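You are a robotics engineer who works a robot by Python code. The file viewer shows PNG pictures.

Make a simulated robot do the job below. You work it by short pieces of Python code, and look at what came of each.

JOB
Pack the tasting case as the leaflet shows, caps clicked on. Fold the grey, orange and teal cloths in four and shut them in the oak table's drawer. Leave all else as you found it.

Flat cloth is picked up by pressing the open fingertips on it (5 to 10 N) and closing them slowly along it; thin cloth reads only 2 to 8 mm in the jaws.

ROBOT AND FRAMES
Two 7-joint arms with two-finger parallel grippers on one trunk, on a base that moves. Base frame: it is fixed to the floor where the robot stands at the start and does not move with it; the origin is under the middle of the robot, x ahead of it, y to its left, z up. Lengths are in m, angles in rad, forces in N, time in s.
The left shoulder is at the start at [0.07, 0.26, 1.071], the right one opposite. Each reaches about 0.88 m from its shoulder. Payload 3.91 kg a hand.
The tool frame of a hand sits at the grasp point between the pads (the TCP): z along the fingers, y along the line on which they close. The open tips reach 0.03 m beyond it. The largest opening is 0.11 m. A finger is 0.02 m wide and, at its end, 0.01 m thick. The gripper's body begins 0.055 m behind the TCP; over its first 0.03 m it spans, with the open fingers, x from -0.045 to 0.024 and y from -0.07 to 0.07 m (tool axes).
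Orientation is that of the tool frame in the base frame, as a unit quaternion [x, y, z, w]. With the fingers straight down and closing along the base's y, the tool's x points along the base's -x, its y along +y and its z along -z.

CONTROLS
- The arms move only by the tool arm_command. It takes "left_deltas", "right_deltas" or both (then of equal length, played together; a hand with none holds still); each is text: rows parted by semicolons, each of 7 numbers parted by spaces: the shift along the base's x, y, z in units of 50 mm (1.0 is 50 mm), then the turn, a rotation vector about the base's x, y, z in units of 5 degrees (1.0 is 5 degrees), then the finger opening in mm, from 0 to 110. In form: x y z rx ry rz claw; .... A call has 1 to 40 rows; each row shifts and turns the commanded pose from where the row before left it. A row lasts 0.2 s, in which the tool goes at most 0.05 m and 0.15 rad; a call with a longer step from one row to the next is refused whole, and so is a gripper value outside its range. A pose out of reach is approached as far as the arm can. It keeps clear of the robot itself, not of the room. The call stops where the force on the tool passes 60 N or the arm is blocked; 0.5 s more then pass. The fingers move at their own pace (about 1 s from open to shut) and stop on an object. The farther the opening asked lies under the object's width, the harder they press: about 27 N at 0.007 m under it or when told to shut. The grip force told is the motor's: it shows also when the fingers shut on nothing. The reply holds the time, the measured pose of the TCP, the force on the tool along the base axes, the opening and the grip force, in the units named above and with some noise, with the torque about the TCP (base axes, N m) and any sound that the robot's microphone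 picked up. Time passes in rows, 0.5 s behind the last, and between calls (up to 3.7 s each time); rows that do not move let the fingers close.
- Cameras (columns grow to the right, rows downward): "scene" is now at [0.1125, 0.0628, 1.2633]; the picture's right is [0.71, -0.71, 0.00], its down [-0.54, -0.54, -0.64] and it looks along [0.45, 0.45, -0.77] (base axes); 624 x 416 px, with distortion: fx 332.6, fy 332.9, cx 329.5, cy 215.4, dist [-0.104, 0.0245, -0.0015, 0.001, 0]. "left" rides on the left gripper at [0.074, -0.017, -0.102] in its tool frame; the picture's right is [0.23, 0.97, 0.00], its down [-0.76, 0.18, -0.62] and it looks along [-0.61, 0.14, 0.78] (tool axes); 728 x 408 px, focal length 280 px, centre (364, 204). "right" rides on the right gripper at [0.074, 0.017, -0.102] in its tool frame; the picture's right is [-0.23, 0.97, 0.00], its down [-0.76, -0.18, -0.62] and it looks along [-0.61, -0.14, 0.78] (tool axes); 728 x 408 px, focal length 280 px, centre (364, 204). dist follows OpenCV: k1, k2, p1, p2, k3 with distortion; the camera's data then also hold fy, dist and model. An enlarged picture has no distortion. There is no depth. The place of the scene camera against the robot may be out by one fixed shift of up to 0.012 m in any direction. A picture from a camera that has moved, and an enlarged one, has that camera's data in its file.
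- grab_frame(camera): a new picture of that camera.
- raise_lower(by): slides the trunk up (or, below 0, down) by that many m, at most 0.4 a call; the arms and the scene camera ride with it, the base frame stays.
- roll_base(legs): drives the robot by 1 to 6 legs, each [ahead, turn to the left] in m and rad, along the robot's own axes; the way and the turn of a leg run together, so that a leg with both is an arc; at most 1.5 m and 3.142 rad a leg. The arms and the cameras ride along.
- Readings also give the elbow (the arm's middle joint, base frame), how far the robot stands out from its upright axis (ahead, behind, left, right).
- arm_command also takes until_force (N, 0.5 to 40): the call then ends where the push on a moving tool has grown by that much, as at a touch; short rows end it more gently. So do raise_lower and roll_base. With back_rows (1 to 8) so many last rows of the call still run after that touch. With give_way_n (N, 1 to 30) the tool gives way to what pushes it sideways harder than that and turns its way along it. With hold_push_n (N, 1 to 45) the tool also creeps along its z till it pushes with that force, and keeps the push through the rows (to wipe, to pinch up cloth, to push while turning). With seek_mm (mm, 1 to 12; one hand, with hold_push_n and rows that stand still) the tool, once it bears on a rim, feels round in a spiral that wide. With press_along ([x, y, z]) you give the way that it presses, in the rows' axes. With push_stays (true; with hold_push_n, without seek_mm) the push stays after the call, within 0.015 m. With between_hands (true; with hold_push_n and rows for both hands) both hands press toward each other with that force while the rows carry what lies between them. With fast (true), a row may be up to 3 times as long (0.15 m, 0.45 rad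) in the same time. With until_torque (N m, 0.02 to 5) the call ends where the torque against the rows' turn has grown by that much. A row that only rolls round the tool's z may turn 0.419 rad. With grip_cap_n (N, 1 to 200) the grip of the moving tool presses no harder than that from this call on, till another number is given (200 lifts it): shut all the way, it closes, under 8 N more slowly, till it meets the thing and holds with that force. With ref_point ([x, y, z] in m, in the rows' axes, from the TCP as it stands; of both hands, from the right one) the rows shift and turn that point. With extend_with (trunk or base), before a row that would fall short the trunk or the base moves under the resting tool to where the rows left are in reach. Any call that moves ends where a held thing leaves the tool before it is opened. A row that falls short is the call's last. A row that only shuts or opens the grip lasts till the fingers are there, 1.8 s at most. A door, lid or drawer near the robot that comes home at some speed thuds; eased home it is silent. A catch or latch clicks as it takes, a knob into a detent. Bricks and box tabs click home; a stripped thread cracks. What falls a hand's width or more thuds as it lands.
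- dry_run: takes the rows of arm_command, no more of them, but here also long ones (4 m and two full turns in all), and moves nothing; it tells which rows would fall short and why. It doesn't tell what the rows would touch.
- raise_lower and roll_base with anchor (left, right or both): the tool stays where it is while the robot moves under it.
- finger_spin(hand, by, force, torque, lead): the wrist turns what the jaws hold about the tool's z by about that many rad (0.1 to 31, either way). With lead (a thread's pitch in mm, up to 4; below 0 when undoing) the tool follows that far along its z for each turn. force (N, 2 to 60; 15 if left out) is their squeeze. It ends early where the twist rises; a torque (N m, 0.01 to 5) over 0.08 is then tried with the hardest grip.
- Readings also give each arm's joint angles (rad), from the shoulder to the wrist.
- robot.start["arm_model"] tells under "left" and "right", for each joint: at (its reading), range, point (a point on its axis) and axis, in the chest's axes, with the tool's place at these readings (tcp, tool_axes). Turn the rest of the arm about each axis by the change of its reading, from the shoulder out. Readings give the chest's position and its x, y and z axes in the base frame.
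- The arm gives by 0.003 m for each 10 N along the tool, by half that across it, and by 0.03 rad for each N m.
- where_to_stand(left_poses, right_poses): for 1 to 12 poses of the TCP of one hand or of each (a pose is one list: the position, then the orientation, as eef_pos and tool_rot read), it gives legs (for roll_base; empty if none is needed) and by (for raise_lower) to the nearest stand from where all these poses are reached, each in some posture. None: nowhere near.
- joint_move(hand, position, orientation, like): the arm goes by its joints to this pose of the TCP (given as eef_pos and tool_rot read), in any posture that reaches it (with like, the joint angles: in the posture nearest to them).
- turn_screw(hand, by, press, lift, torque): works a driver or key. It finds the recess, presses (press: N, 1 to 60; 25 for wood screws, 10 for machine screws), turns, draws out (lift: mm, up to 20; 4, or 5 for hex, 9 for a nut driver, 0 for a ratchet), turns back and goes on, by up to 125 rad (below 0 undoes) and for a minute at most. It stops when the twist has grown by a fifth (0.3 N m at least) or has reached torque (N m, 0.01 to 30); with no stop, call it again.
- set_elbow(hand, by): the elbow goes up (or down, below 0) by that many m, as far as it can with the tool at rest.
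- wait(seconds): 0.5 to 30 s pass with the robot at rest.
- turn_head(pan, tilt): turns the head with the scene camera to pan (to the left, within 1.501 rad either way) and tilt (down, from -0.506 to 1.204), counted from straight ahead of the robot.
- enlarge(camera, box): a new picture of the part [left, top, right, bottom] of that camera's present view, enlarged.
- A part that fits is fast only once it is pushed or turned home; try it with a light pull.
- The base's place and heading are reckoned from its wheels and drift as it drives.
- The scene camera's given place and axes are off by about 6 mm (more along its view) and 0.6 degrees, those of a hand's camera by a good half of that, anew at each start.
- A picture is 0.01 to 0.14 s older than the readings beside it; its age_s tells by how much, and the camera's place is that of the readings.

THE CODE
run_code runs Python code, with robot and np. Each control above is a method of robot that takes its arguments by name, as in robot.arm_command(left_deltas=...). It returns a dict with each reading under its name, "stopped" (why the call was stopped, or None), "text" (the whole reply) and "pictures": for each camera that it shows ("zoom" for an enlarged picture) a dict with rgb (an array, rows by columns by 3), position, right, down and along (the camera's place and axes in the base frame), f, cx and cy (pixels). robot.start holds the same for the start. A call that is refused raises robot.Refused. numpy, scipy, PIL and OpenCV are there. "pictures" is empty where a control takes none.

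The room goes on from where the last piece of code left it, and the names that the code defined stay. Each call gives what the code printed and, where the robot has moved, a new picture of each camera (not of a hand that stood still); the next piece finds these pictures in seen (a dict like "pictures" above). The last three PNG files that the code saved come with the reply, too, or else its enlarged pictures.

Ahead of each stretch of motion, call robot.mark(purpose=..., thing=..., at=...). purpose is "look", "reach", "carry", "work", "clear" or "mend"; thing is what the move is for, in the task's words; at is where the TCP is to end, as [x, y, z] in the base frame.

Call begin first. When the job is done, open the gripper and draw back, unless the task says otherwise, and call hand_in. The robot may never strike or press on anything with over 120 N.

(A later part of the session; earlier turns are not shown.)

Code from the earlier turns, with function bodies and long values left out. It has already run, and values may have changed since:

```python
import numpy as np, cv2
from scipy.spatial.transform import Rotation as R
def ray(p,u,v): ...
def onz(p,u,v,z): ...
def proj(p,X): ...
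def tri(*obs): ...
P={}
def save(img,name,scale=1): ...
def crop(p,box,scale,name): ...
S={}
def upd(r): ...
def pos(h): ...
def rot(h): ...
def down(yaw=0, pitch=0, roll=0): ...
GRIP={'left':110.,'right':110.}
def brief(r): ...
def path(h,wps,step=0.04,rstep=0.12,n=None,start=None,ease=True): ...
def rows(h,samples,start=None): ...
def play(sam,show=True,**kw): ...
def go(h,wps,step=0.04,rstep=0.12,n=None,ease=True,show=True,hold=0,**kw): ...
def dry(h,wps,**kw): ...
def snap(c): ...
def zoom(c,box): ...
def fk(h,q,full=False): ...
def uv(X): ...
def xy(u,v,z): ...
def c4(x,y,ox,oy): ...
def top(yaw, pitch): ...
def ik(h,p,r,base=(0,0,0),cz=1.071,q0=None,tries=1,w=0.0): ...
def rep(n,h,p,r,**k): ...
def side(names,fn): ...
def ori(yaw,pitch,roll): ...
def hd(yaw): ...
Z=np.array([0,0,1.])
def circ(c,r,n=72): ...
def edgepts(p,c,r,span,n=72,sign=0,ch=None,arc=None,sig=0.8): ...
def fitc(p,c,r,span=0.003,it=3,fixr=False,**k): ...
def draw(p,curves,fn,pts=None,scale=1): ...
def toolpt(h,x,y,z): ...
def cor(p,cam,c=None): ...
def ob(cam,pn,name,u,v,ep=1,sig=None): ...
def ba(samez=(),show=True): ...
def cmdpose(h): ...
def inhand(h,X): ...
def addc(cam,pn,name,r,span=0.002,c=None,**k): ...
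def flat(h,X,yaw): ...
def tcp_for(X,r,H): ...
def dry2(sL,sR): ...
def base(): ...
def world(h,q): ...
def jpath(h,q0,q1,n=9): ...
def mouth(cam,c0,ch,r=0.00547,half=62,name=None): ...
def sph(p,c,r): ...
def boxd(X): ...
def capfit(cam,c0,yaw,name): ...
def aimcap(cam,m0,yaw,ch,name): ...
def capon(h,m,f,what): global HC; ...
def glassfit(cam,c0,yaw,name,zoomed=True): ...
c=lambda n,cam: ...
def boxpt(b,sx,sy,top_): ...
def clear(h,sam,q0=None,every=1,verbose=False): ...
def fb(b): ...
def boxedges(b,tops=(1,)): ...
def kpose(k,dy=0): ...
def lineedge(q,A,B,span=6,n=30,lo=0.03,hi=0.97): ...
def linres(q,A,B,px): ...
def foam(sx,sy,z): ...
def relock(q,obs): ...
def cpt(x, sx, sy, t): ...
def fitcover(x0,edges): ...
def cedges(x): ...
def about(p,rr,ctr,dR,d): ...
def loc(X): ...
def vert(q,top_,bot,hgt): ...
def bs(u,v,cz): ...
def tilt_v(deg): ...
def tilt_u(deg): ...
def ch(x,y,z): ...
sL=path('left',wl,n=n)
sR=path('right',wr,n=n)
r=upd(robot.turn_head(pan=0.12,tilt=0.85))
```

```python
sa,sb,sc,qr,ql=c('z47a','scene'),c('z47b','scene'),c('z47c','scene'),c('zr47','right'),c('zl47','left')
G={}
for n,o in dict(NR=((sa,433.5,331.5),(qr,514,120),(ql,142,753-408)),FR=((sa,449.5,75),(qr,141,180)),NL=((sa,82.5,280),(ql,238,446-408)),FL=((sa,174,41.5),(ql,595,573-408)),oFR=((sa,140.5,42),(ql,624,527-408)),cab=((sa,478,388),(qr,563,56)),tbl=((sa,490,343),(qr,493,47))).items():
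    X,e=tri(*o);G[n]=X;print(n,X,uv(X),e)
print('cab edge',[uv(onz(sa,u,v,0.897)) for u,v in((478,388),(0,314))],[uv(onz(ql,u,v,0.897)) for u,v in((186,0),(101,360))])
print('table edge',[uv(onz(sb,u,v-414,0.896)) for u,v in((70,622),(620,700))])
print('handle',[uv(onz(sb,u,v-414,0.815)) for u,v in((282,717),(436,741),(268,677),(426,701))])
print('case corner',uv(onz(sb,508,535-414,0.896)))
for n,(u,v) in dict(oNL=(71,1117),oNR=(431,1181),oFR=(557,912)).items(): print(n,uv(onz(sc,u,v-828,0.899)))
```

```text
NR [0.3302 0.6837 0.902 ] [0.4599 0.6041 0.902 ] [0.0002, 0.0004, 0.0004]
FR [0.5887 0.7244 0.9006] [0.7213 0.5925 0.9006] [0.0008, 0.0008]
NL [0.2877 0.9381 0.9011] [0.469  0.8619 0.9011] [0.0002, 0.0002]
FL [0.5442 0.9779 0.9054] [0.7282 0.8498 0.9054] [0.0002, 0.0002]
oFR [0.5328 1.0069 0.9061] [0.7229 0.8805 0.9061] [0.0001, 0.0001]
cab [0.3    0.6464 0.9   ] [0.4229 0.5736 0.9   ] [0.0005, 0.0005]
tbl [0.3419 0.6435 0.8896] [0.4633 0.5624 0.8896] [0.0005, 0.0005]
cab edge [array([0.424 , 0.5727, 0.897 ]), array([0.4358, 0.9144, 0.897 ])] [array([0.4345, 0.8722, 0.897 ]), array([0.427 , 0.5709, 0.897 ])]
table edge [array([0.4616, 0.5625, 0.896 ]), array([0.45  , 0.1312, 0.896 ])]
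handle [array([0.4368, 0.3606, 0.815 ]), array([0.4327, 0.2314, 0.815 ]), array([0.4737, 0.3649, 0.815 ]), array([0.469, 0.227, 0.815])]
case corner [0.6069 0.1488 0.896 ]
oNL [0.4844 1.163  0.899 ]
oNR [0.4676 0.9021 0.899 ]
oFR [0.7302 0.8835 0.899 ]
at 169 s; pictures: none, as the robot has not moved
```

```python
TD=9.9;TH=np.radians(TD);U=np.array([np.cos(TH),np.sin(TH),0]);V=np.array([-np.sin(TH),np.cos(TH),0])
for n in G: print(n,uv(G[n]))
tu,tv,_=uv(G['tbl']);du,dv=tu-0.463,tv-0.557
BOX=[((0.645+du,-0.047+dv,1.226),(0.88+du,0.457+dv,1.25)),((0.66+du,-0.02+dv,1.25),(0.88+du,0.43+dv,1.55)),((0.755+du,-0.022+dv,1.183),(0.88+du,-0.008+dv,1.23)),((0.755+du,0.415+dv,1.183),(0.88+du,0.432+dv,1.23)),((0.868+du,-2,0),(1,3,3))]
print(du,dv,uv([*S['robot x, y, heading'][:2],0]))
ZC=0.900
def mids(C,inset=0.02):
    mR=(C['NR']+C['FR'])/2;mL=(C['NL']+C['FL'])/2;d=mL-mR;d[2]=0;d/=np.linalg.norm(d);yaw=np.degrees(np.arctan2(d[1],d[0]))-90
    return mR+inset*d,mL-inset*d,yaw
pR,pL,yw=mids(G,0.022);pR[2]=pL[2]=ZC+0.002+0.03+0.004;print(uv(pR),uv(pL),yw)
RRc=down(yw+90);RLc=down(yw-90)
def both(wl,wr,step=0.035,rstep=0.12):
    n=max(len(path('left',wl,step,rstep)),len(path('right',wr,step,rstep)));return path('left',wl,step,rstep,n=n),path('right',wr,step,rstep,n=n)
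sL,sR=both([(pL+Z*0.04,RLc,46),(pL,RLc,46)],[(pR+Z*0.04,RRc,46),(pR,RRc,46)])
if dry2(sL,sR):
    robot.mark(purpose='reach',thing='grey cloth',at=pR.tolist())
    r=play({'left':sL,'right':sR})
```

```text
NR [0.4428 0.6167 0.902 ]
FR [0.7045 0.6124 0.9006]
NL [0.4447 0.8746 0.9011]
FL [0.7042 0.8698 0.9054]
oFR [0.698  0.9003 0.9061]
cab [0.4067 0.5852 0.9   ]
tbl [0.4474 0.5751 0.8896]
-0.015580517192086085 0.018135506130731005 [0.0104 0.6562 0.    ]
[0.5737 0.6365 0.936 ] [0.5744 0.8502 0.936 ] 9.719040024355579
every row is in reach
t=171.9 stopped=None
 left: p=[0.4193, 0.9363, 0.9361] z=[ 0.001  0.002 -1.   ] y=[0.985 0.172 0.002] F=[0.0, -0.5, 0.4] T=[0.06, 0.0, 0.01] w=0.0473 g=0.0 elb=[0.255, 1.071, 1.311]
 right: p=[0.4554, 0.7254, 0.9359] z=[ 0. -0. -1.] y=[-0.985 -0.173  0.   ] F=[-0.3, 0.0, 0.0] T=[-0.01, -0.03, -0.01] w=0.0454 g=0.0 elb=[0.38, 0.526, 1.316]
  | left joints allow a turn about the tool's z of: [4.363, -1.92]
  | right joints allow a turn about the tool's z of: [1.745, -4.712]
at 172 s; pictures: scene, right, left
```

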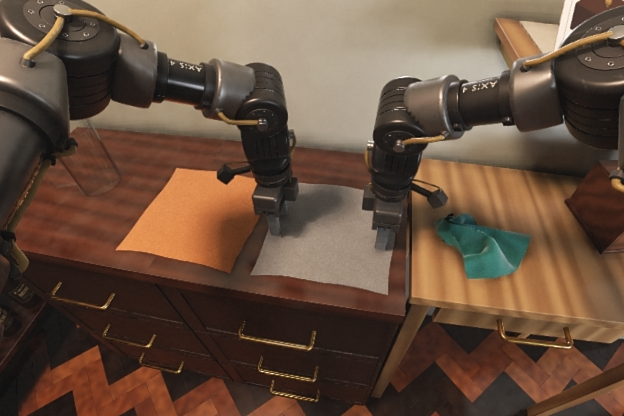

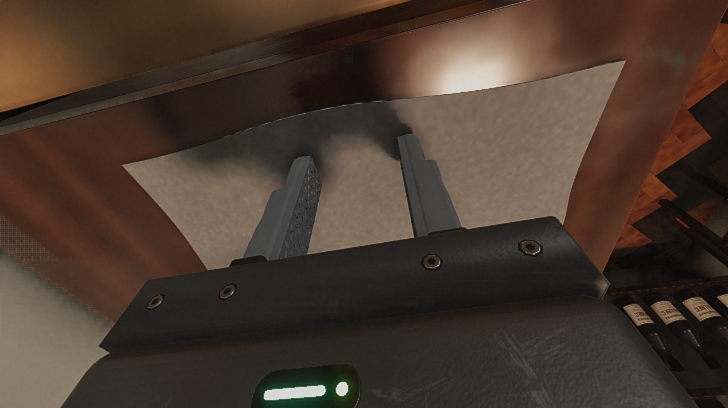

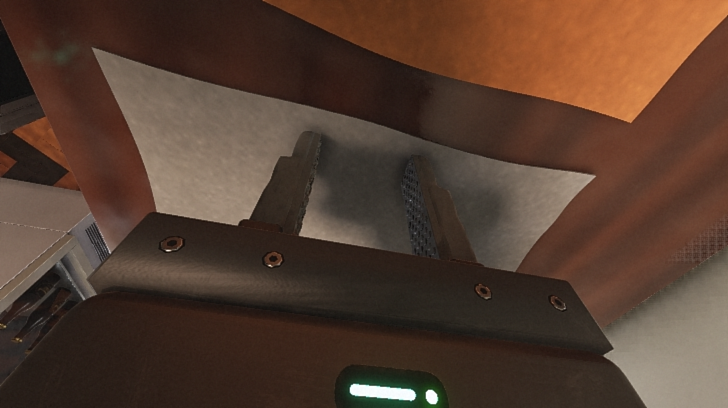

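```python
qr,ql=cor(seen['right'],'right'),cor(seen['left'],'left')
print('R corners',uv(onz(qr,123,165,0.902)),uv(onz(qr,625,61,0.902)),'L corners',uv(onz(ql,92,47,0.902)),uv(onz(ql,596,176,0.902)))
def pinch(hs,w0=46,push=7,pre=4,stepmm=5,**k):
    ws=[w0]*pre+list(np.arange(w0-stepmm,5,-stepmm))+[0,0]
    return play({h:[(pos(h),rot(h),float(w)) for w in ws] for h in hs},hold_push_n=push,**k)
robot.mark(purpose='work',thing='grey cloth',at=(pos('right')-Z*0.004).tolist())
r=pinch(['left','right'])
P['zr48']=zoom('right',[260,80,460,192]);P['zl48']=zoom('left',[260,80,460,192]);P['z48']=zoom('scene',[235,165,445,325]);side(['zr48','zl48','z48'],'a.png')
```

```text
R corners [0.7002 0.6107 0.902 ] [0.4458 0.6159 0.902 ] L corners [0.4488 0.8755 0.902 ] [0.7071 0.8692 0.902 ]
t=179.8 stopped=None
 left: p=[0.419, 0.9353, 0.9314] z=[-0.003 -0.    -1.   ] y=[ 0.985  0.173 -0.003] F=[-1.5, -0.2, 8.2] T=[0.07, 0.02, 0.01] w=0.0024 g=27.2 elb=[0.256, 1.07, 1.305]
 right: p=[0.4544, 0.7258, 0.9316] z=[ 0.007  0.002 -1.   ] y=[-0.985 -0.172 -0.007] F=[-0.5, 1.0, 5.2] T=[-0.04, 0.01, -0.01] w=0.0051 g=3.5 elb=[0.381, 0.526, 1.311]
  | left joints allow a turn about the tool's z of: [4.363, -1.92]
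  | right joints allow a turn about the tool's z of: [1.745, -4.712]
y0 0
y0 408
y0 816
at 180 s; pictures: scene, right, left, a.png
```

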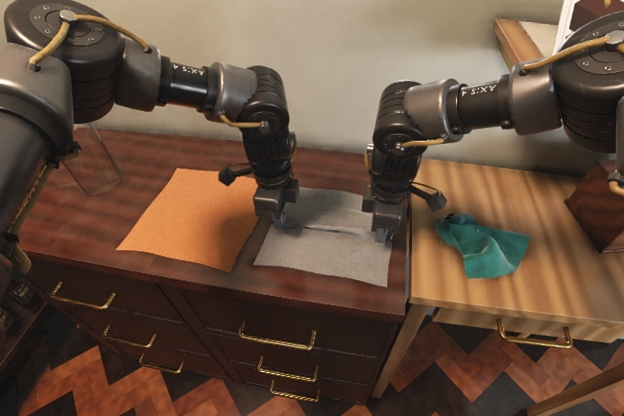

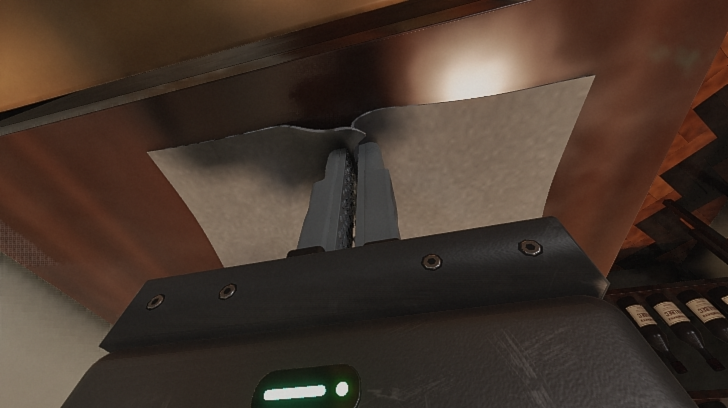

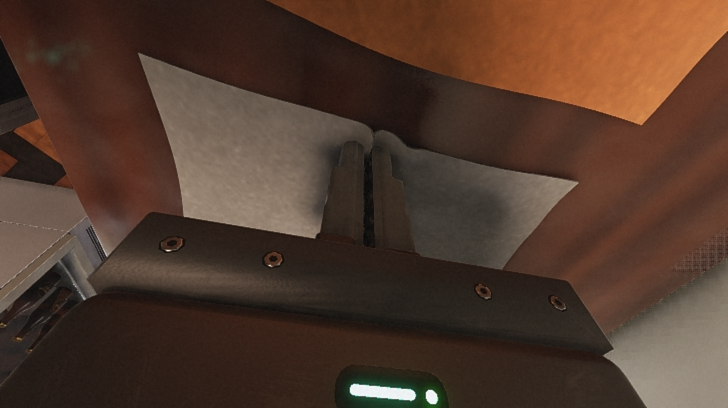

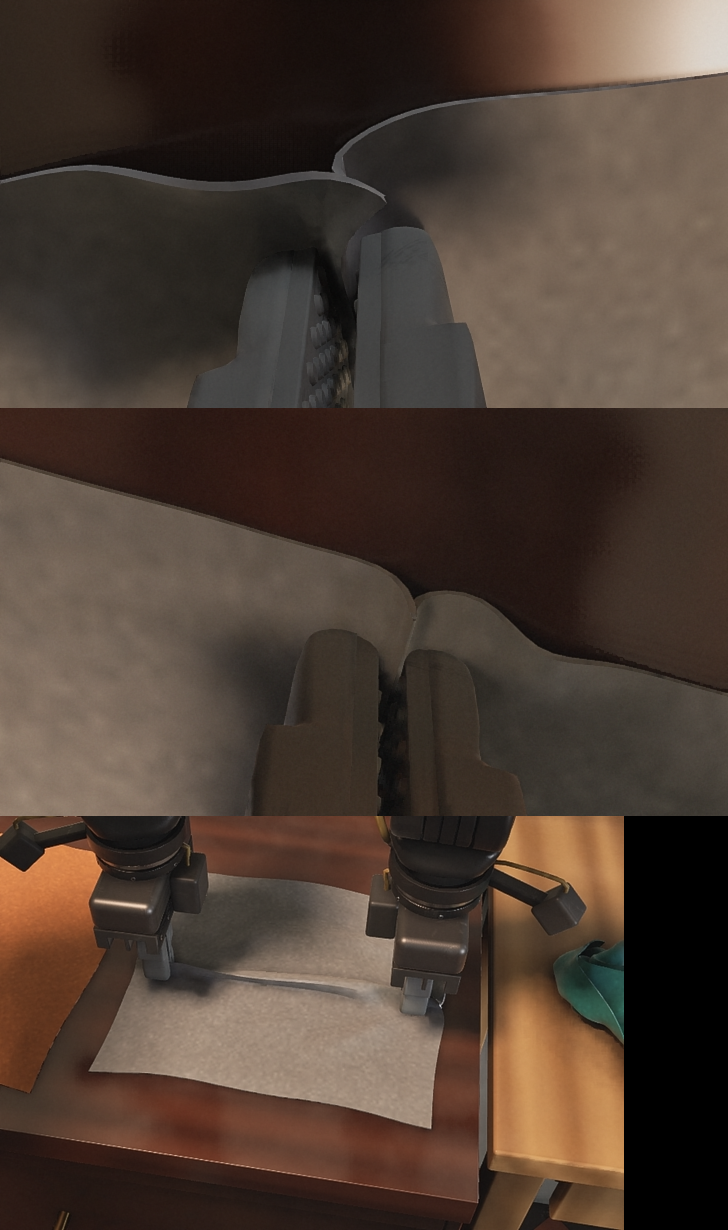

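```python
pl,pr=pos('left'),pos('right')
sL=[(pl,RLc,0)]*2+path('left',[(pl+Z*0.045,RLc,0)],step=0.012);sR=[(pr,RRc,0)]*2+path('right',[(pr+Z*0.045,RRc,0)],step=0.012)
r=play({'left':sL,'right':sR})
P['zr49']=zoom('right',[260,80,460,192]);P['zl49']=zoom('left',[260,80,460,192]);P['z49']=zoom('scene',[235,165,445,325]);side(['zr49','zl49','z49'],'a.png')
```

```text
t=181.8 stopped=None
 left: p=[0.4202, 0.9359, 0.9728] z=[-0.003 -0.    -1.   ] y=[ 0.986  0.165 -0.003] F=[0.1, -0.3, -0.2] T=[0.04, -0.01, 0.01] w=0.0024 g=27.0 elb=[0.249, 1.074, 1.333]
 right: p=[0.4557, 0.7252, 0.9731] z=[-0.008 -0.001 -1.   ] y=[-0.986 -0.168  0.008] F=[0.2, 0.1, -0.5] T=[0.0, 0.04, -0.02] w=0.0024 g=27.1 elb=[0.377, 0.519, 1.339]
  | left joints allow a turn about the tool's z of: [4.363, -1.92]
  | right joints allow a turn about the tool's z of: [1.571, -4.712]
y0 0
y0 408
y0 816
at 182 s; pictures: scene, right, left, a.png
```

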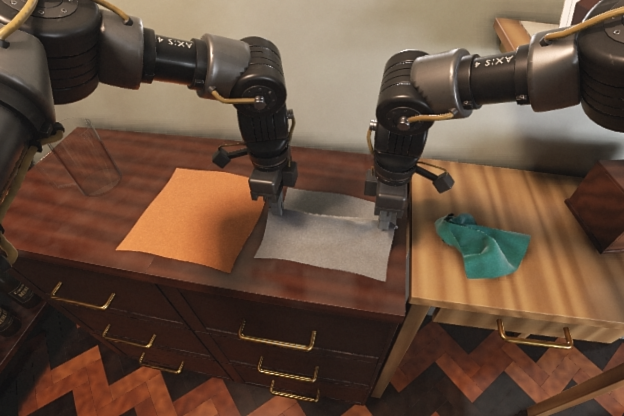

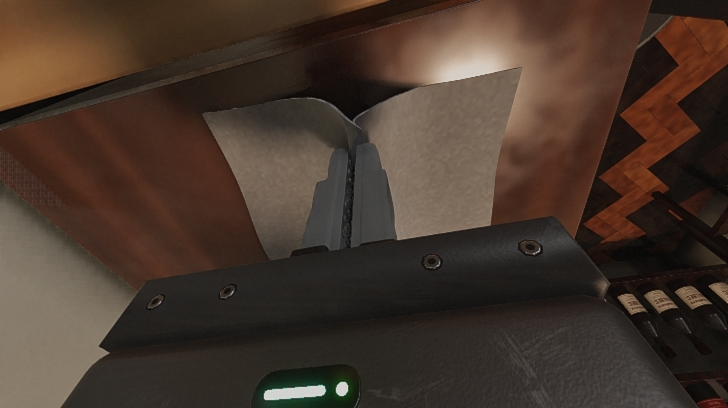

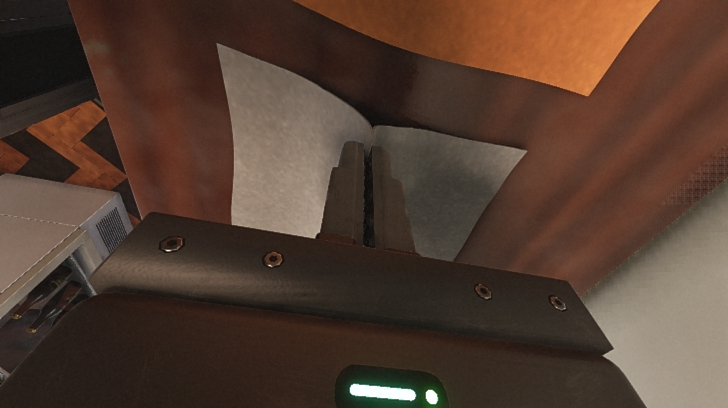

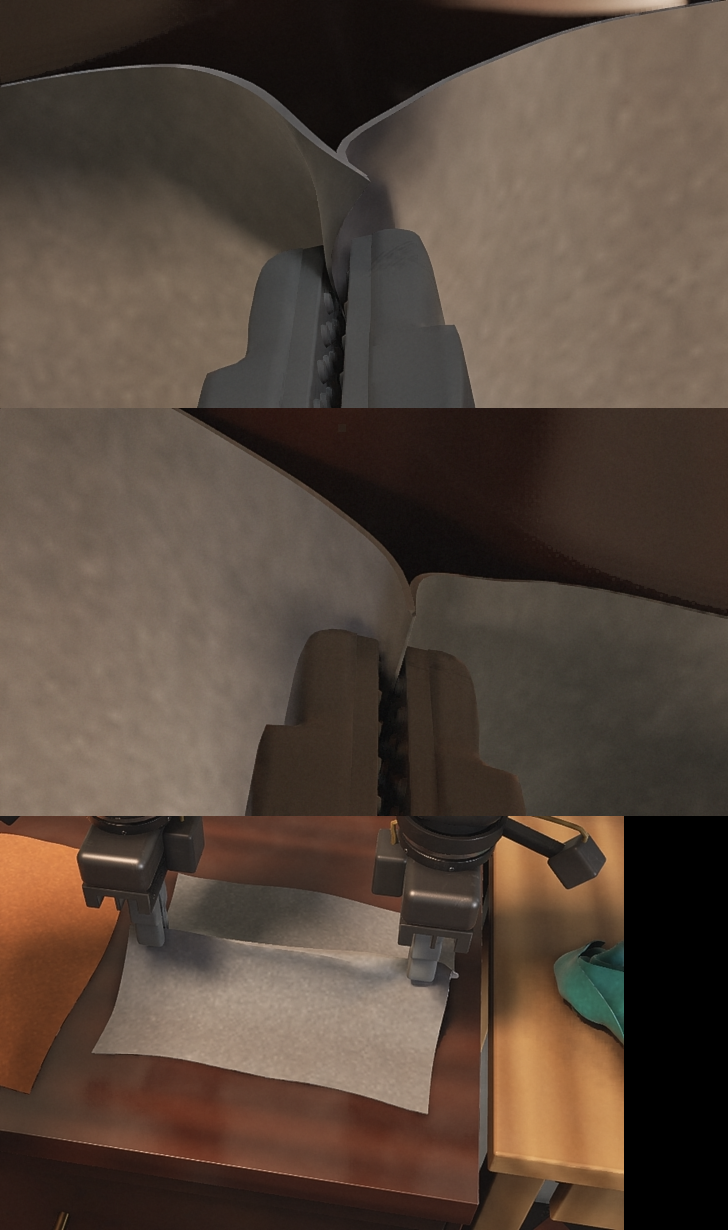

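```python
def tip(h): return pos(h)+rot(h).apply([0,0,0.03])
def attip(t,r_): return (np.array(t)-r_.apply([0,0,0.03]),r_)
vL,vR=uv(pos('left'))[1],uv(pos('right'))[1]
up=lambda v,r_:[attip(xy(0.585,v,ZC+0.105),r_),attip(xy(0.63,v,ZC+0.13),r_)]
lay=lambda v,r_:[attip(xy(0.60,v,ZC+0.105),tilt_v(4)*r_),attip(xy(0.545,v,ZC+0.05),tilt_v(16)*r_),attip(xy(0.50,v,ZC+0.012),tilt_v(25)*r_)]
sL,sR=both(up(vL+0.001,RLc)+lay(vL+0.001,RLc),up(vR-0.001,RRc)+lay(vR-0.001,RRc),step=0.02)
if dry2(sL,sR):
    sL,sR=both(up(vL+0.001,RLc),up(vR-0.001,RRc),step=0.02)
    r=play({'left':sL,'right':sR})
    P['z50']=zoom('scene',[235,130,445,290])
```

```text
every row is in reach
t=183.8 stopped=None
 left: p=[0.4745, 0.9464, 1.0596] z=[ 0.007  0.002 -1.   ] y=[0.986 0.165 0.007] F=[0.1, -0.6, -0.1] T=[0.03, -0.02, 0.01] w=0.0024 g=27.1 elb=[0.249, 1.038, 1.378]
 right: p=[0.5112, 0.7343, 1.06] z=[-0.002  0.001 -1.   ] y=[-0.986 -0.168  0.001] F=[-0.3, 0.6, -0.2] T=[-0.03, -0.03, -0.01] w=0.0024 g=27.2 elb=[0.356, 0.542, 1.381]
  | left joints allow a turn about the tool's z of: [4.189, -2.094]
  | right joints allow a turn about the tool's z of: [1.92, -4.538]
at 184 s; pictures: scene, right, left, 287_zoom.png
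```

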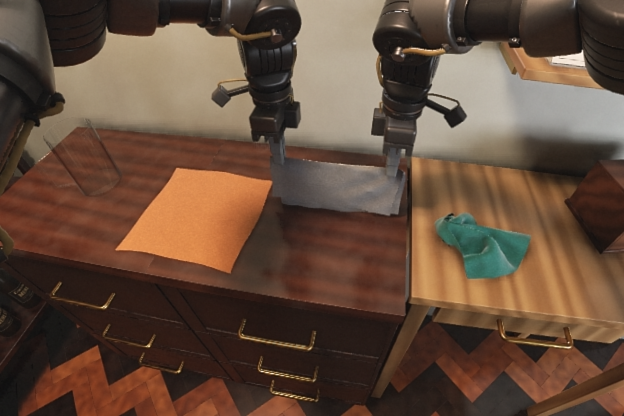

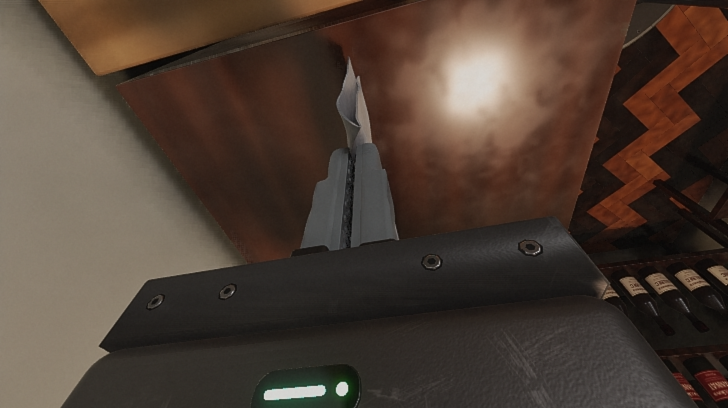

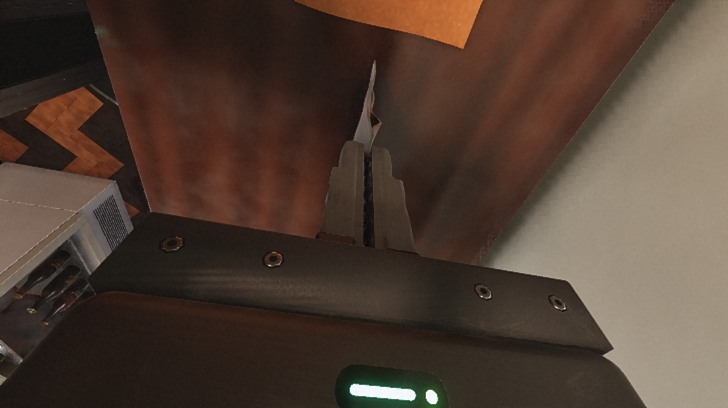

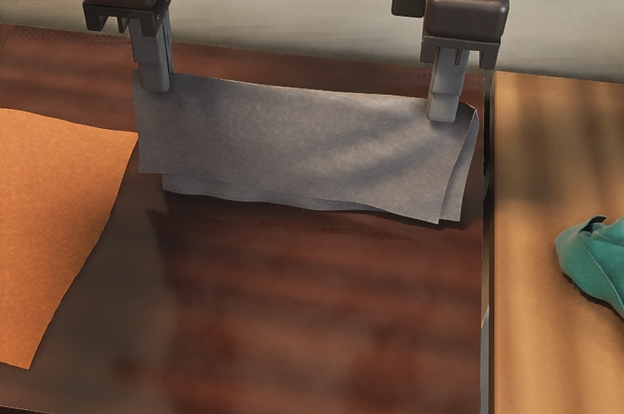

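```python
print('L corners after pinch',uv(onz(ql,139,54,0.902)),uv(onz(ql,578,182,0.902)),'R',uv(onz(qr,147,152,0.902)),uv(onz(qr,594,75,0.902)))
sL,sR=both(lay(vL+0.001,RLc),lay(vR-0.001,RRc),step=0.018)
r=play({'left':sL,'right':sR})
P['z51']=zoom('scene',[235,165,445,325])
```

```text
L corners after pinch [0.4678 0.8772 0.902 ] [0.6999 0.8632 0.902 ] R [0.6814 0.6068 0.902 ] [0.4574 0.6191 0.902 ]
t=187.4 stopped=None
 left: p=[0.333, 0.9217, 0.9396] z=[ 0.415  0.072 -0.907] y=[0.893 0.157 0.421] F=[0.4, -1.1, 0.1] T=[0.02, 0.04, 0.0] w=0.0024 g=27.3 elb=[0.24, 1.099, 1.314]
 right: p=[0.3704, 0.7089, 0.9391] z=[ 0.418  0.079 -0.905] y=[-0.892 -0.154 -0.426] F=[0.0, 1.4, 0.2] T=[-0.06, 0.03, -0.03] w=0.0024 g=26.9 elb=[0.367, 0.55, 1.337]
  | left joints allow a turn about the tool's z of: [4.712, -1.222]
  | right joints allow a turn about the tool's z of: [0.873, -5.236]
at 187 s; pictures: scene, right, left, 290_zoom.png
```

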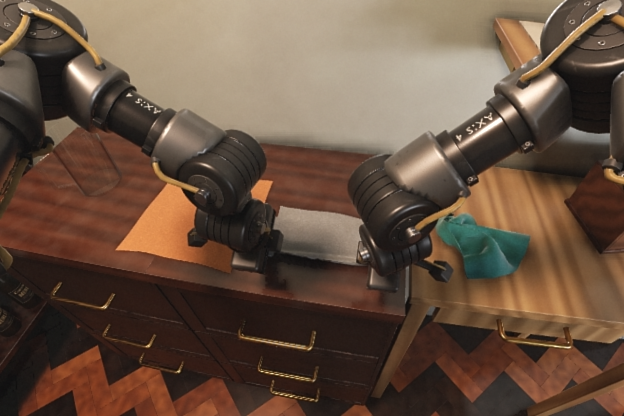

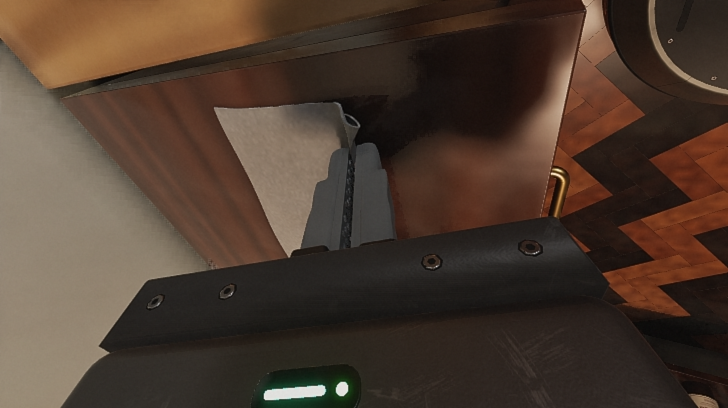

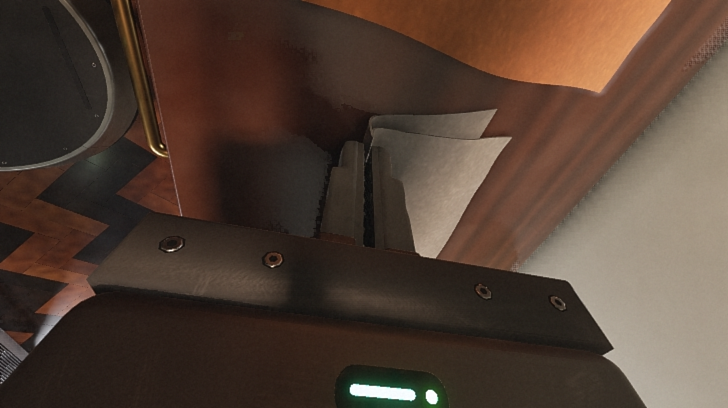

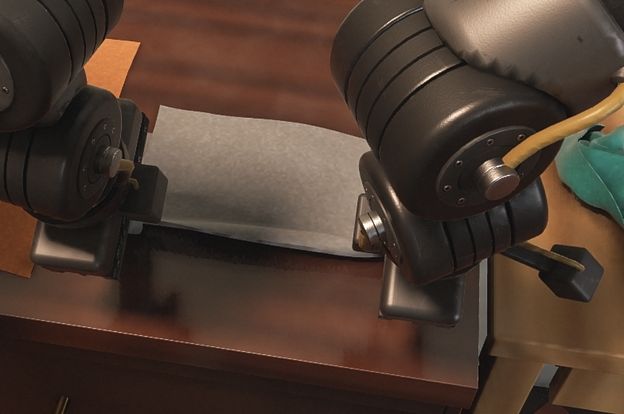

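```python
sb=c('z47b','scene')
# handle height from the first stand's two cameras
print(tri((c('s4','scene'),197,305),(c('l4','left'),209,101)),tri((c('s4','scene'),262,325),(c('l4','left'),76,66)),tri((c('r4','right'),605,98),(c('l4','left'),76,66)))
print([uv(onz(sb,u,v-414,0.815)) for u,v in((282,717),(436,741),(268,677),(426,701))])
print('drawer front bottom',[uv(onz(sb,u,v-414,0.78)) for u,v in((120,675),(545,738))])
hb_=xy(0.426,0.308,0.815)
def hpose(d,pitch,yaw=0): 
    r_=R.from_euler('z',yaw,degrees=True)*tilt_v(pitch)*down(TD+90);return (hb_-d*U-r_.apply([0,0,0.016]),r_)
for pt in(40,50,65):
    q=S['right_joint angles']
    for d in(0,0.1,0.2,0.24):
        bad,mm,e,q,pts=ik('right',*hpose(d,pt),q0=q,w=0.05,**base());print(pt,d,round(e,2),q.round(2),uv(pts[3]).round(2))
```

```text
(array([0.3606, 0.4376, 0.8137]), [0.0026, 0.0026]) (array([0.3863, 0.3053, 0.8121]), [0.0008, 0.0008]) (array([0.3865, 0.3045, 0.8112]), [0.0012, 0.0012])
[array([0.4266, 0.3727, 0.815 ]), array([0.426 , 0.2434, 0.815 ]), array([0.4634, 0.378 , 0.815 ]), array([0.4625, 0.24  , 0.815 ])]
drawer front bottom [array([0.4604, 0.5052, 0.78  ]), array([0.4609, 0.1182, 0.78  ])]
40 0 2.95 [ 1.36  0.57 -2.57  2.32 -1.47 -1.56  2.29] [0.42 0.23 1.16]
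40 0.1 0.0 [ 1.18  0.75 -2.55  2.44 -1.36 -1.8   2.06] [0.36 0.17 1.12]
40 0.2 0.88 [ 0.6   1.   -2.01  2.51 -1.47 -2.01  1.76] [0.22 0.1  1.06]
40 0.24 3.11 [ 0.44  1.01 -1.88  2.51 -1.47 -2.01  1.7 ] [0.2  0.1  1.04]
50 0 0.94 [ 1.28  0.62 -2.57  2.24 -1.47 -1.77  2.28] [0.4  0.21 1.13]
50 0.1 0.28 [ 0.92  0.89 -2.24  2.38 -1.47 -2.01  1.95] [0.3  0.13 1.08]
50 0.2 4.92 [ 0.46  1.02 -1.77  2.51 -1.47 -2.01  1.64] [0.2  0.1  1.05]
50 0.24 7.1 [ 0.35  1.02 -1.69  2.51 -1.47 -2.01  1.61] [0.18 0.1  1.04]
65 0 1.38 [ 1.19  0.63 -2.57  2.12 -1.27 -2.01  2.14] [0.39 0.21 1.11]
65 0.1 6.74 [ 1.13  0.7  -2.57  2.28 -1.08 -2.01  1.9 ] [0.37 0.19 1.1 ]
65 0.2 11.31 [ 0.39  1.02 -1.56  2.51 -1.47 -2.01  1.55] [0.19 0.1  1.04]
65 0.24 13.45 [ 0.3   1.02 -1.53  2.51 -1.47 -2.01  1.54] [0.17 0.1  1.04]
at 187 s; pictures: none, as the robot has not moved
```

```python
crop(P['r4'],(480,70,728,170),5,'a.png');crop(P['l4'],(50,40,350,190),4,'b.png');crop(P['s4'],(130,265,360,360),5,'c.png')
```

```text
at 187 s; pictures: a.png, b.png, c.png
```

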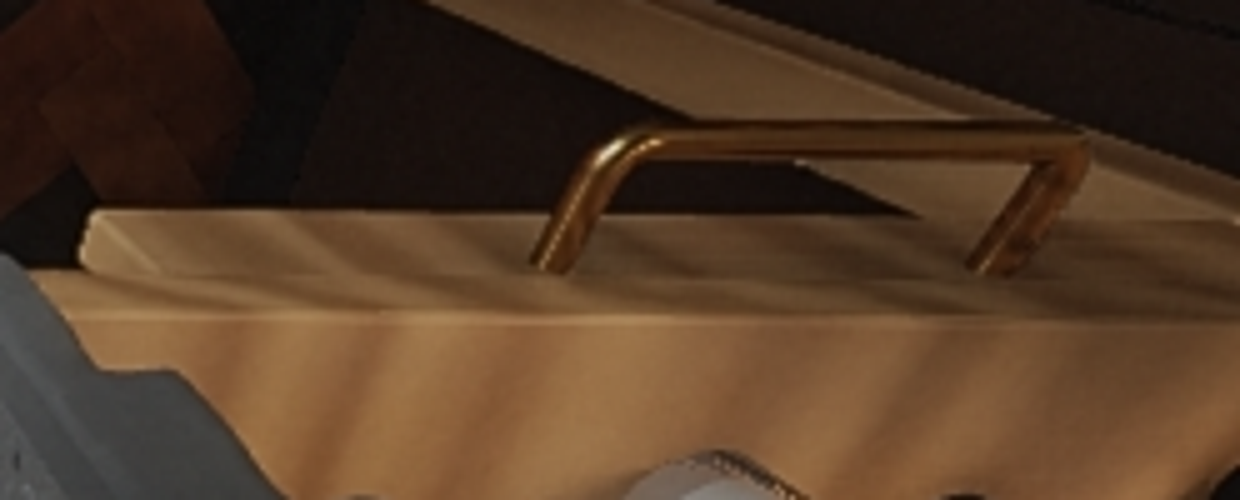

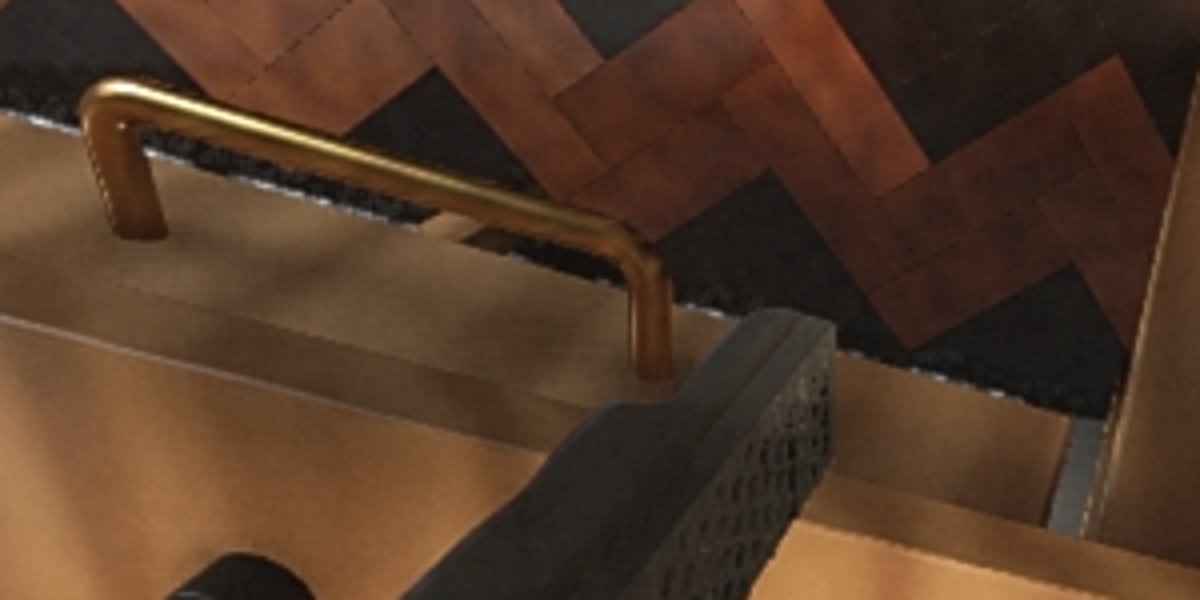

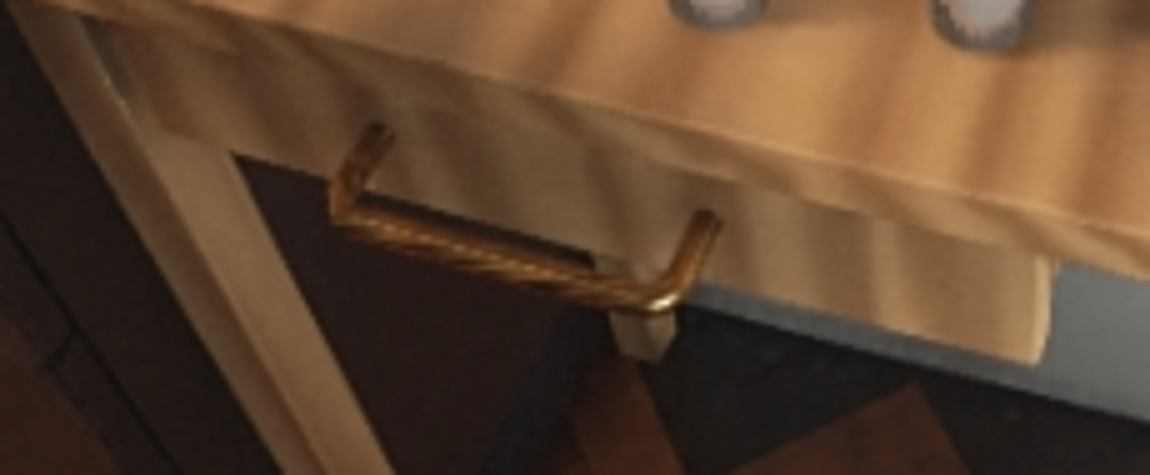

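```python
r4,l4,s4=c('r4','right'),c('l4','left'),c('s4','scene')
A_=lambda x,y:(r4,480+x/5-.4,70+y/5-.4);B2=lambda x,y:(l4,50+x/4-.4,40+y/4-.4);C_=lambda x,y:(s4,130+x/5-.4,265+y/5-.4)
e0,e1=onz(l4,50,40+322/4,0.896),onz(r4,480+100/5,70+320/5,0.896);d=(e0-e1);d/=np.linalg.norm(d);n_=np.array([d[1],-d[0],0]);print(np.degrees(np.arctan2(n_[1],n_[0])))
for n,o in dict(footR=(B2(141,228),C_(708,218)),footL=(B2(652,372),C_(378,130)),bendR=(A_(622,150),B2(112,104),C_(660,298)),bendL=(A_(1070,150),B2(640,255),C_(343,208)),frontBR=(A_(97,210),C_(1034,364))).items():
    X,e=tri(*o);print(n,'behind edge',round((X-e0)@n_,4),'along',round((X-e0)@d,4),'z',round(X[2],4),e)
```

```text
10.90583591633893
footR behind edge 0.0182 along -0.0366 z 0.8111 [0.001, 0.001]
footL behind edge 0.0189 along 0.1036 z 0.8133 [0.0005, 0.0005]
bendR behind edge -0.017 along -0.034 z 0.8104 [0.0011, 0.0006, 0.0013]
bendL behind edge -0.0162 along 0.0996 z 0.8098 [0.0006, 0.0005, 0.0011]
frontBR behind edge 0.0217 along -0.162 z 0.7589 [0.001, 0.001]
at 187 s; pictures: none, as the robot has not moved
```

```python
hb_=xy(0.427,0.308,0.811)
def hook(d,pitch,xo=-0.016,zo=0.012):
    r_=top(TD,pitch);return (hb_-d*U-r_.apply([xo,0,zo]),r_)
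q=[1.5,0.9,-2.0,2.1,-1.1,-0.3,-0.3]
for d,pt in((0,22),(0.05,18),(0.1,5),(0.15,-8),(0.2,-15),(0.24,-20)):
    bad,mm,e,q,pts=ik('right',*hook(d,pt),q0=q,w=0.05,**base());print(pt,d,round(e,2),q.round(2),uv(pts[3]).round(2))
pl,pr,rl,rr=pos('left'),pos('right'),rot('left'),rot('right')
wl=[(pl-0.018*U+Z*0.012,rl,20),(pl-0.025*U+Z*0.05,tilt_v(18)*RLc,24),(xy(0.53,0.93,1.02),RLc,60)]
hov=hook(0,22,-0.019,0.12)
wr=[(pr-0.018*U+Z*0.012,rr,20),(pr-0.025*U+Z*0.05,tilt_v(20)*RRc,24),(xy(0.44,0.50,1.02),ori(TD,16,230),28),(xy(0.40,0.35,0.97),ori(TD,21,188),30),(*hov,30)]
GRIP['left']=GRIP['right']=20
sL=path('left',wl,step=0.02);sR=path('right',wr,step=0.028,rstep=0.12);print(len(sL),len(sR),uv(hov[0]))
if dry2(sL,sR):
    robot.mark(purpose='clear',thing='grey cloth',at=(pr-0.025*U+Z*0.05).tolist())
    r=play({'left':[(pl,rl,20)],'right':[(pr,rr,20)]},show=False)
    robot.mark(purpose='reach',thing="oak table's drawer handle",at=hook(0,22)[0].tolist())
    r=play({'left':sL,'right':sR});print(S['right_joint angles'])
    P['z52']=zoom('scene',[235,165,445,325])
```

```text
22 0 0.0 [ 1.14  1.12 -1.77  2.16 -0.89 -0.78 -0.73] [0.28 0.08 1.17]
18 0.05 0.0 [ 1.08  1.15 -1.72  2.27 -0.99 -0.8  -0.63] [0.27 0.08 1.16]
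5 0.1 0.0 [ 1.2   1.11 -1.87  2.29 -1.14 -0.61 -0.44] [0.29 0.09 1.17]
-8 0.15 0.0 [ 1.27  1.07 -1.99  2.29 -1.18 -0.41 -0.37] [0.3  0.09 1.18]
-15 0.2 0.0 [ 1.25  1.06 -2.05  2.34 -1.18 -0.38 -0.32] [0.3  0.09 1.17]
-20 0.24 0.0 [ 1.2   1.06 -2.07  2.37 -1.18 -0.37 -0.3 ] [0.3  0.09 1.16]
11 19 [0.3997 0.308  0.9294]
right hand would fall short: row 12, 13, 14, 15, 16 (row 12: joint 3, 4 at its end (1 is at the shoulder); short by 0.007 m and 0.035 rad; another posture of the arm reaches the last pose; with extend_with the robot looks for a place from which the rows are in reach)
at 187 s; pictures: scene
```

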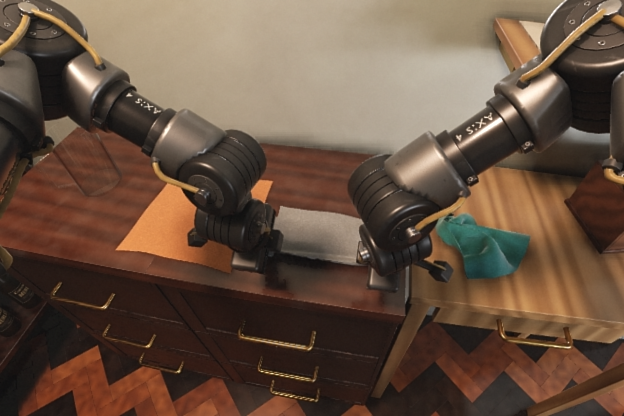

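```python
hov=hook(0,20,-0.019,0.11)
wr=[(pr-0.018*U+Z*0.012,rr,20),(pr-0.022*U+Z*0.05,tilt_v(18)*RRc,24),(xy(0.47,0.52,1.02),ori(TD,5,235),28),(xy(0.44,0.37,1.0),ori(TD,6,190),30),(xy(0.41,0.315,0.955),ori(TD,13,180),30),(*hov,30)]
sR=path('right',wr,step=0.028,rstep=0.12);print(len(sL),len(sR),uv(hov[0]))
if dry2(sL,sR):
    robot.mark(purpose='clear',thing='grey cloth',at=(pr-0.025*U+Z*0.05).tolist())
    r=play({'left':[(pl,rl,20)],'right':[(pr,rr,20)]},show=False)
    robot.mark(purpose='reach',thing="oak table's drawer handle",at=hook(0,22)[0].tolist())
    r=play({'left':sL,'right':sR});print(S['right_joint angles'])
    P['z52']=zoom('scene',[235,165,445,325])
```

```text
11 21 [0.4072 0.308  0.9209]
every row is in reach
t=192.9 stopped=None
 left: p=[0.3618, 1.0072, 1.0202] z=[ 0.004 -0.001 -1.   ] y=[0.986 0.168 0.004] F=[-0.2, -0.3, 0.1] T=[0.03, -0.04, 0.0] w=0.0583 g=0.1 elb=[0.189, 1.149, 1.373]
 right: p=[0.3482, 0.3736, 0.9214] z=[ 0.335  0.058 -0.94 ] y=[ 0.17  -0.985 -0.001] F=[0.0, 0.6, -0.1] T=[-0.09, -0.01, -0.03] w=0.0302 g=0.0 elb=[0.282, 0.136, 1.259]
  | left joints allow a turn about the tool's z of: [4.189, -1.745]
  | right joints allow a turn about the tool's z of: [3.316, -2.618]
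[1.705, 1.11, -2.147, 2.445, -1.11, -0.637, -0.312]
at 193 s; pictures: scene, right, left, 297_zoom.png
```

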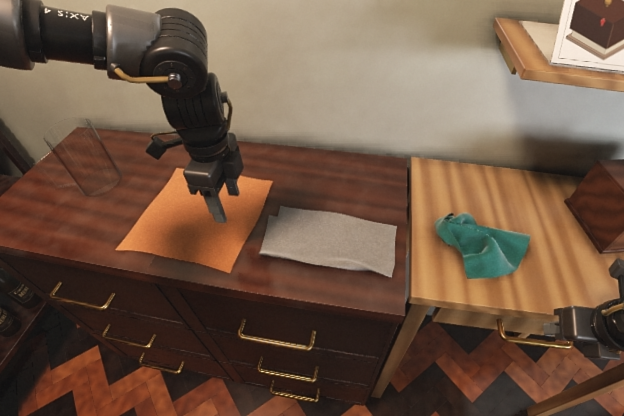

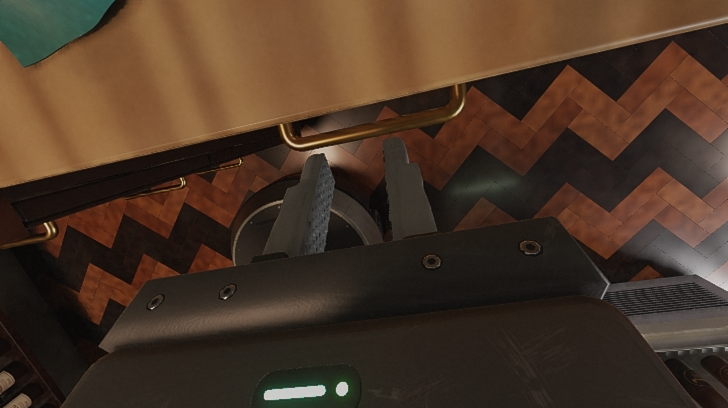

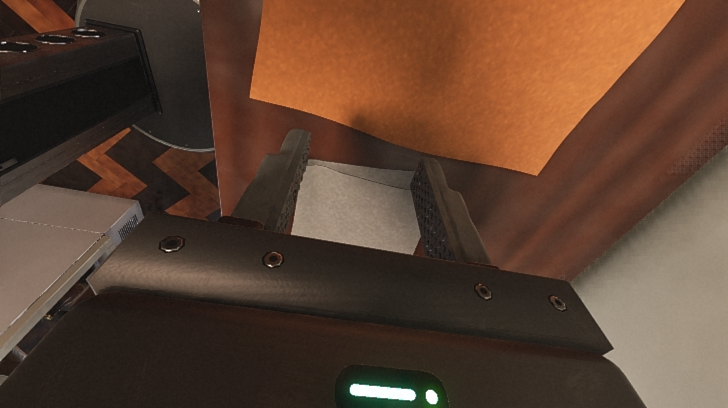

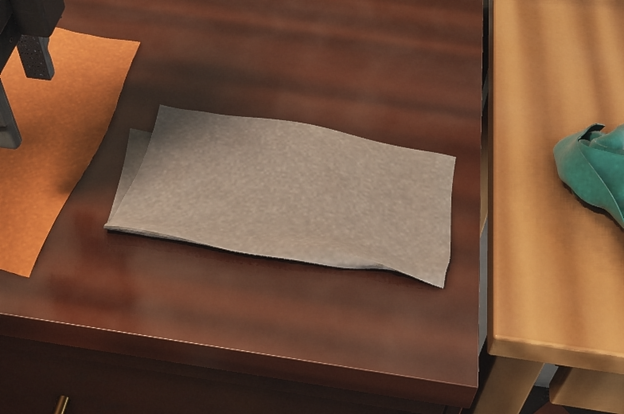

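```python
P['r52']=seen['right'];P['s52']=seen['scene'];P['zr52']=zoom('right',[260,60,490,190])
q=c('z52','scene')
for n,(u,v) in dict(botFL=(130,129),topFL=(160,105),topFR=(456,157),crR=(443,288),crL=(105,228),crM=(280,263),edgeM=(310,124)).items(): print(n,uv(onz(q,u,v,0.903)))
qr=c('r52','right')
print('bar',[uv(onz(qr,u,v,0.811)) for u,v in((310,141),(375,129),(440,116))],'posts',[uv(onz(qr,u,v,0.811)) for u,v in((287,128),(458,92))])
print('edge',[uv(onz(qr,u,v,0.894)) for u,v in((0,187),(370,103),(727,25))],uv(qr['position']))
```

```text
botFL [0.5934 0.8805 0.903 ]
topFL [0.6249 0.8624 0.903 ]
topFR [0.6061 0.6043 0.903 ]
crR [0.4785 0.6108 0.903 ]
crL [0.4908 0.8711 0.903 ]
crM [0.4809 0.7322 0.903 ]
edgeM [0.6235 0.7292 0.903 ]
bar [array([0.4288, 0.3546, 0.811 ]), array([0.4269, 0.3002, 0.811 ]), array([0.4258, 0.2492, 0.811 ])] posts [array([0.4428, 0.3705, 0.811 ]), array([0.4401, 0.234 , 0.811 ])]
edge [array([0.4466, 0.5294, 0.894 ]), array([0.4446, 0.2951, 0.894 ]), array([0.4421, 0.1424, 0.894 ])] [0.4405 0.2862 1.0417]
at 193 s; pictures: 299_zoom.png
```

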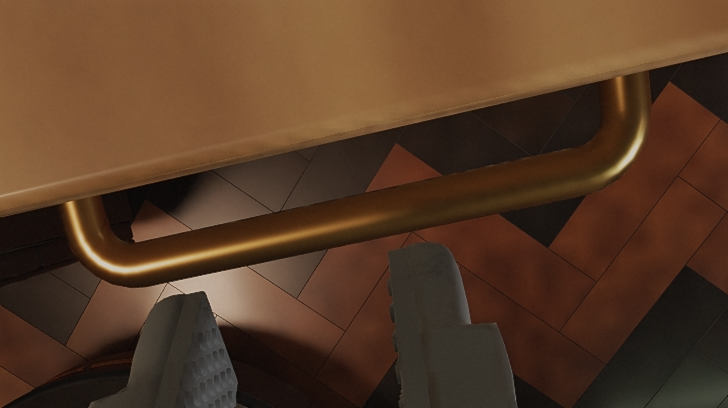

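```python
hb_=xy(0.427,0.302,0.811);DU=hd(9.4)
def hook(d,pitch,xo=-0.0155,zo=0.014):
    r_=top(9.4,pitch);return (hb_-d*DU-r_.apply([xo,0,zo]),r_)
w1=[hook(0,24,-0.0185,0.05),hook(0,26,-0.0185,0.014)]
w2=[hook(0.04,20),hook(0.1,5),hook(0.16,-8),hook(0.24,-18)]
res=dry('right',w1+w2)
if 'every row' in res['text']:
    r=go('right',w1,step=0.018)
    if abs(r['right_ft_force'][2])<3 and abs(r['right_ft_force'][0])<3:
        robot.mark(purpose='work',thing="oak table's drawer",at=hook(0.2,-14)[0].tolist())
        r=go('right',[hook(0.04,20)],step=0.005,ease=False,until_force=22)
```

```text
every row is in reach
t=195.1 stopped=None
 left: p=[0.3621, 1.0074, 1.0199] z=[ 0.004 -0.001 -1.   ] y=[0.986 0.168 0.004] F=[-0.1, -0.2, 0.2] T=[0.03, -0.03, 0.0] w=0.0583 g=0.1 elb=[0.189, 1.15, 1.373]
 right: p=[0.3791, 0.3724, 0.831] z=[ 0.433  0.07  -0.899] y=[ 0.158 -0.987 -0.   ] F=[-0.3, 0.4, 0.3] T=[-0.08, -0.05, -0.04] w=0.0302 g=0.0 elb=[0.269, 0.13, 1.193]
  | right joints allow a turn about the tool's z of: [3.84, -2.094]
t=197.3 stopped=None
 left: p=[0.3624, 1.0075, 1.0197] z=[ 0.004 -0.001 -1.   ] y=[0.986 0.168 0.004] F=[0.0, 0.0, -0.1] T=[0.0, 0.0, 0.0] w=0.0583 g=0.1 elb=[0.189, 1.149, 1.373]
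 right: p=[0.3424, 0.3667, 0.8313] z=[ 0.343  0.059 -0.938] y=[ 0.168 -0.986 -0.   ] F=[7.1, 0.1, 4.2] T=[-0.14, -0.12, 0.1] w=0.0305 g=0.8 elb=[0.27, 0.129, 1.2]
  | right joints allow a turn about the tool's z of: [3.665, -2.269]
at 197 s; pictures: scene, right
```

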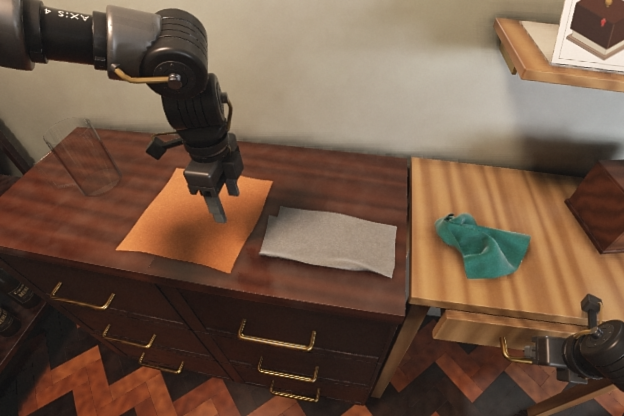

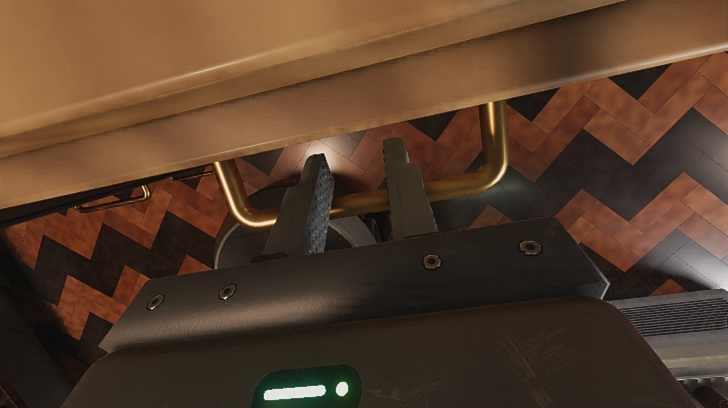

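```python
w2=[hook(0.09,8),hook(0.15,0),hook(0.215,-4,zo=0.013)]
res=dry('right',w2)
if 'every row' in res['text']:
    r=go('right',w2[:1]+[hook(0.13,2)],step=0.016,ease=False)
    r=go('right',w2[1:],step=0.005,ease=False,until_force=14)
    print(uv(pos('right')),S['right_joint angles'])
```

```text
every row is in reach
t=198.8 stopped=None
 left: p=[0.3624, 1.0076, 1.0198] z=[ 0.004 -0.001 -1.   ] y=[0.986 0.168 0.004] F=[0.1, -0.1, 0.0] T=[0.02, 0.0, 0.01] w=0.0583 g=0.1 elb=[0.189, 1.149, 1.373]
 right: p=[0.2545, 0.353, 0.8249] z=[ 0.038  0.005 -0.999] y=[ 0.167 -0.986  0.001] F=[6.1, 1.7, 2.3] T=[-0.05, -0.03, 0.1] w=0.0302 g=0.1 elb=[0.277, 0.137, 1.195]
  | right joints allow a turn about the tool's z of: [3.316, -2.443]
t=202.8 stopped=None
 left: p=[0.3628, 1.0076, 1.0195] z=[ 0.004 -0.001 -1.   ] y=[0.986 0.168 0.004] F=[0.2, -0.2, 0.1] T=[0.02, 0.01, 0.01] w=0.0583 g=0.2 elb=[0.189, 1.149, 1.373]
 right: p=[0.173, 0.3382, 0.8215] z=[-0.074 -0.008 -0.997] y=[ 0.159 -0.987 -0.004] F=[5.9, 3.1, 0.3] T=[0.01, -0.05, 0.09] w=0.03 g=0.1 elb=[0.256, 0.123, 1.174]
  | right joints allow a turn about the tool's z of: [3.316, -2.618]
[0.2286 0.3034 0.8215] [1.227, 1.145, -2.14, 2.47, -1.068, -0.688, -0.342]
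at 203 s; pictures: scene, right
```

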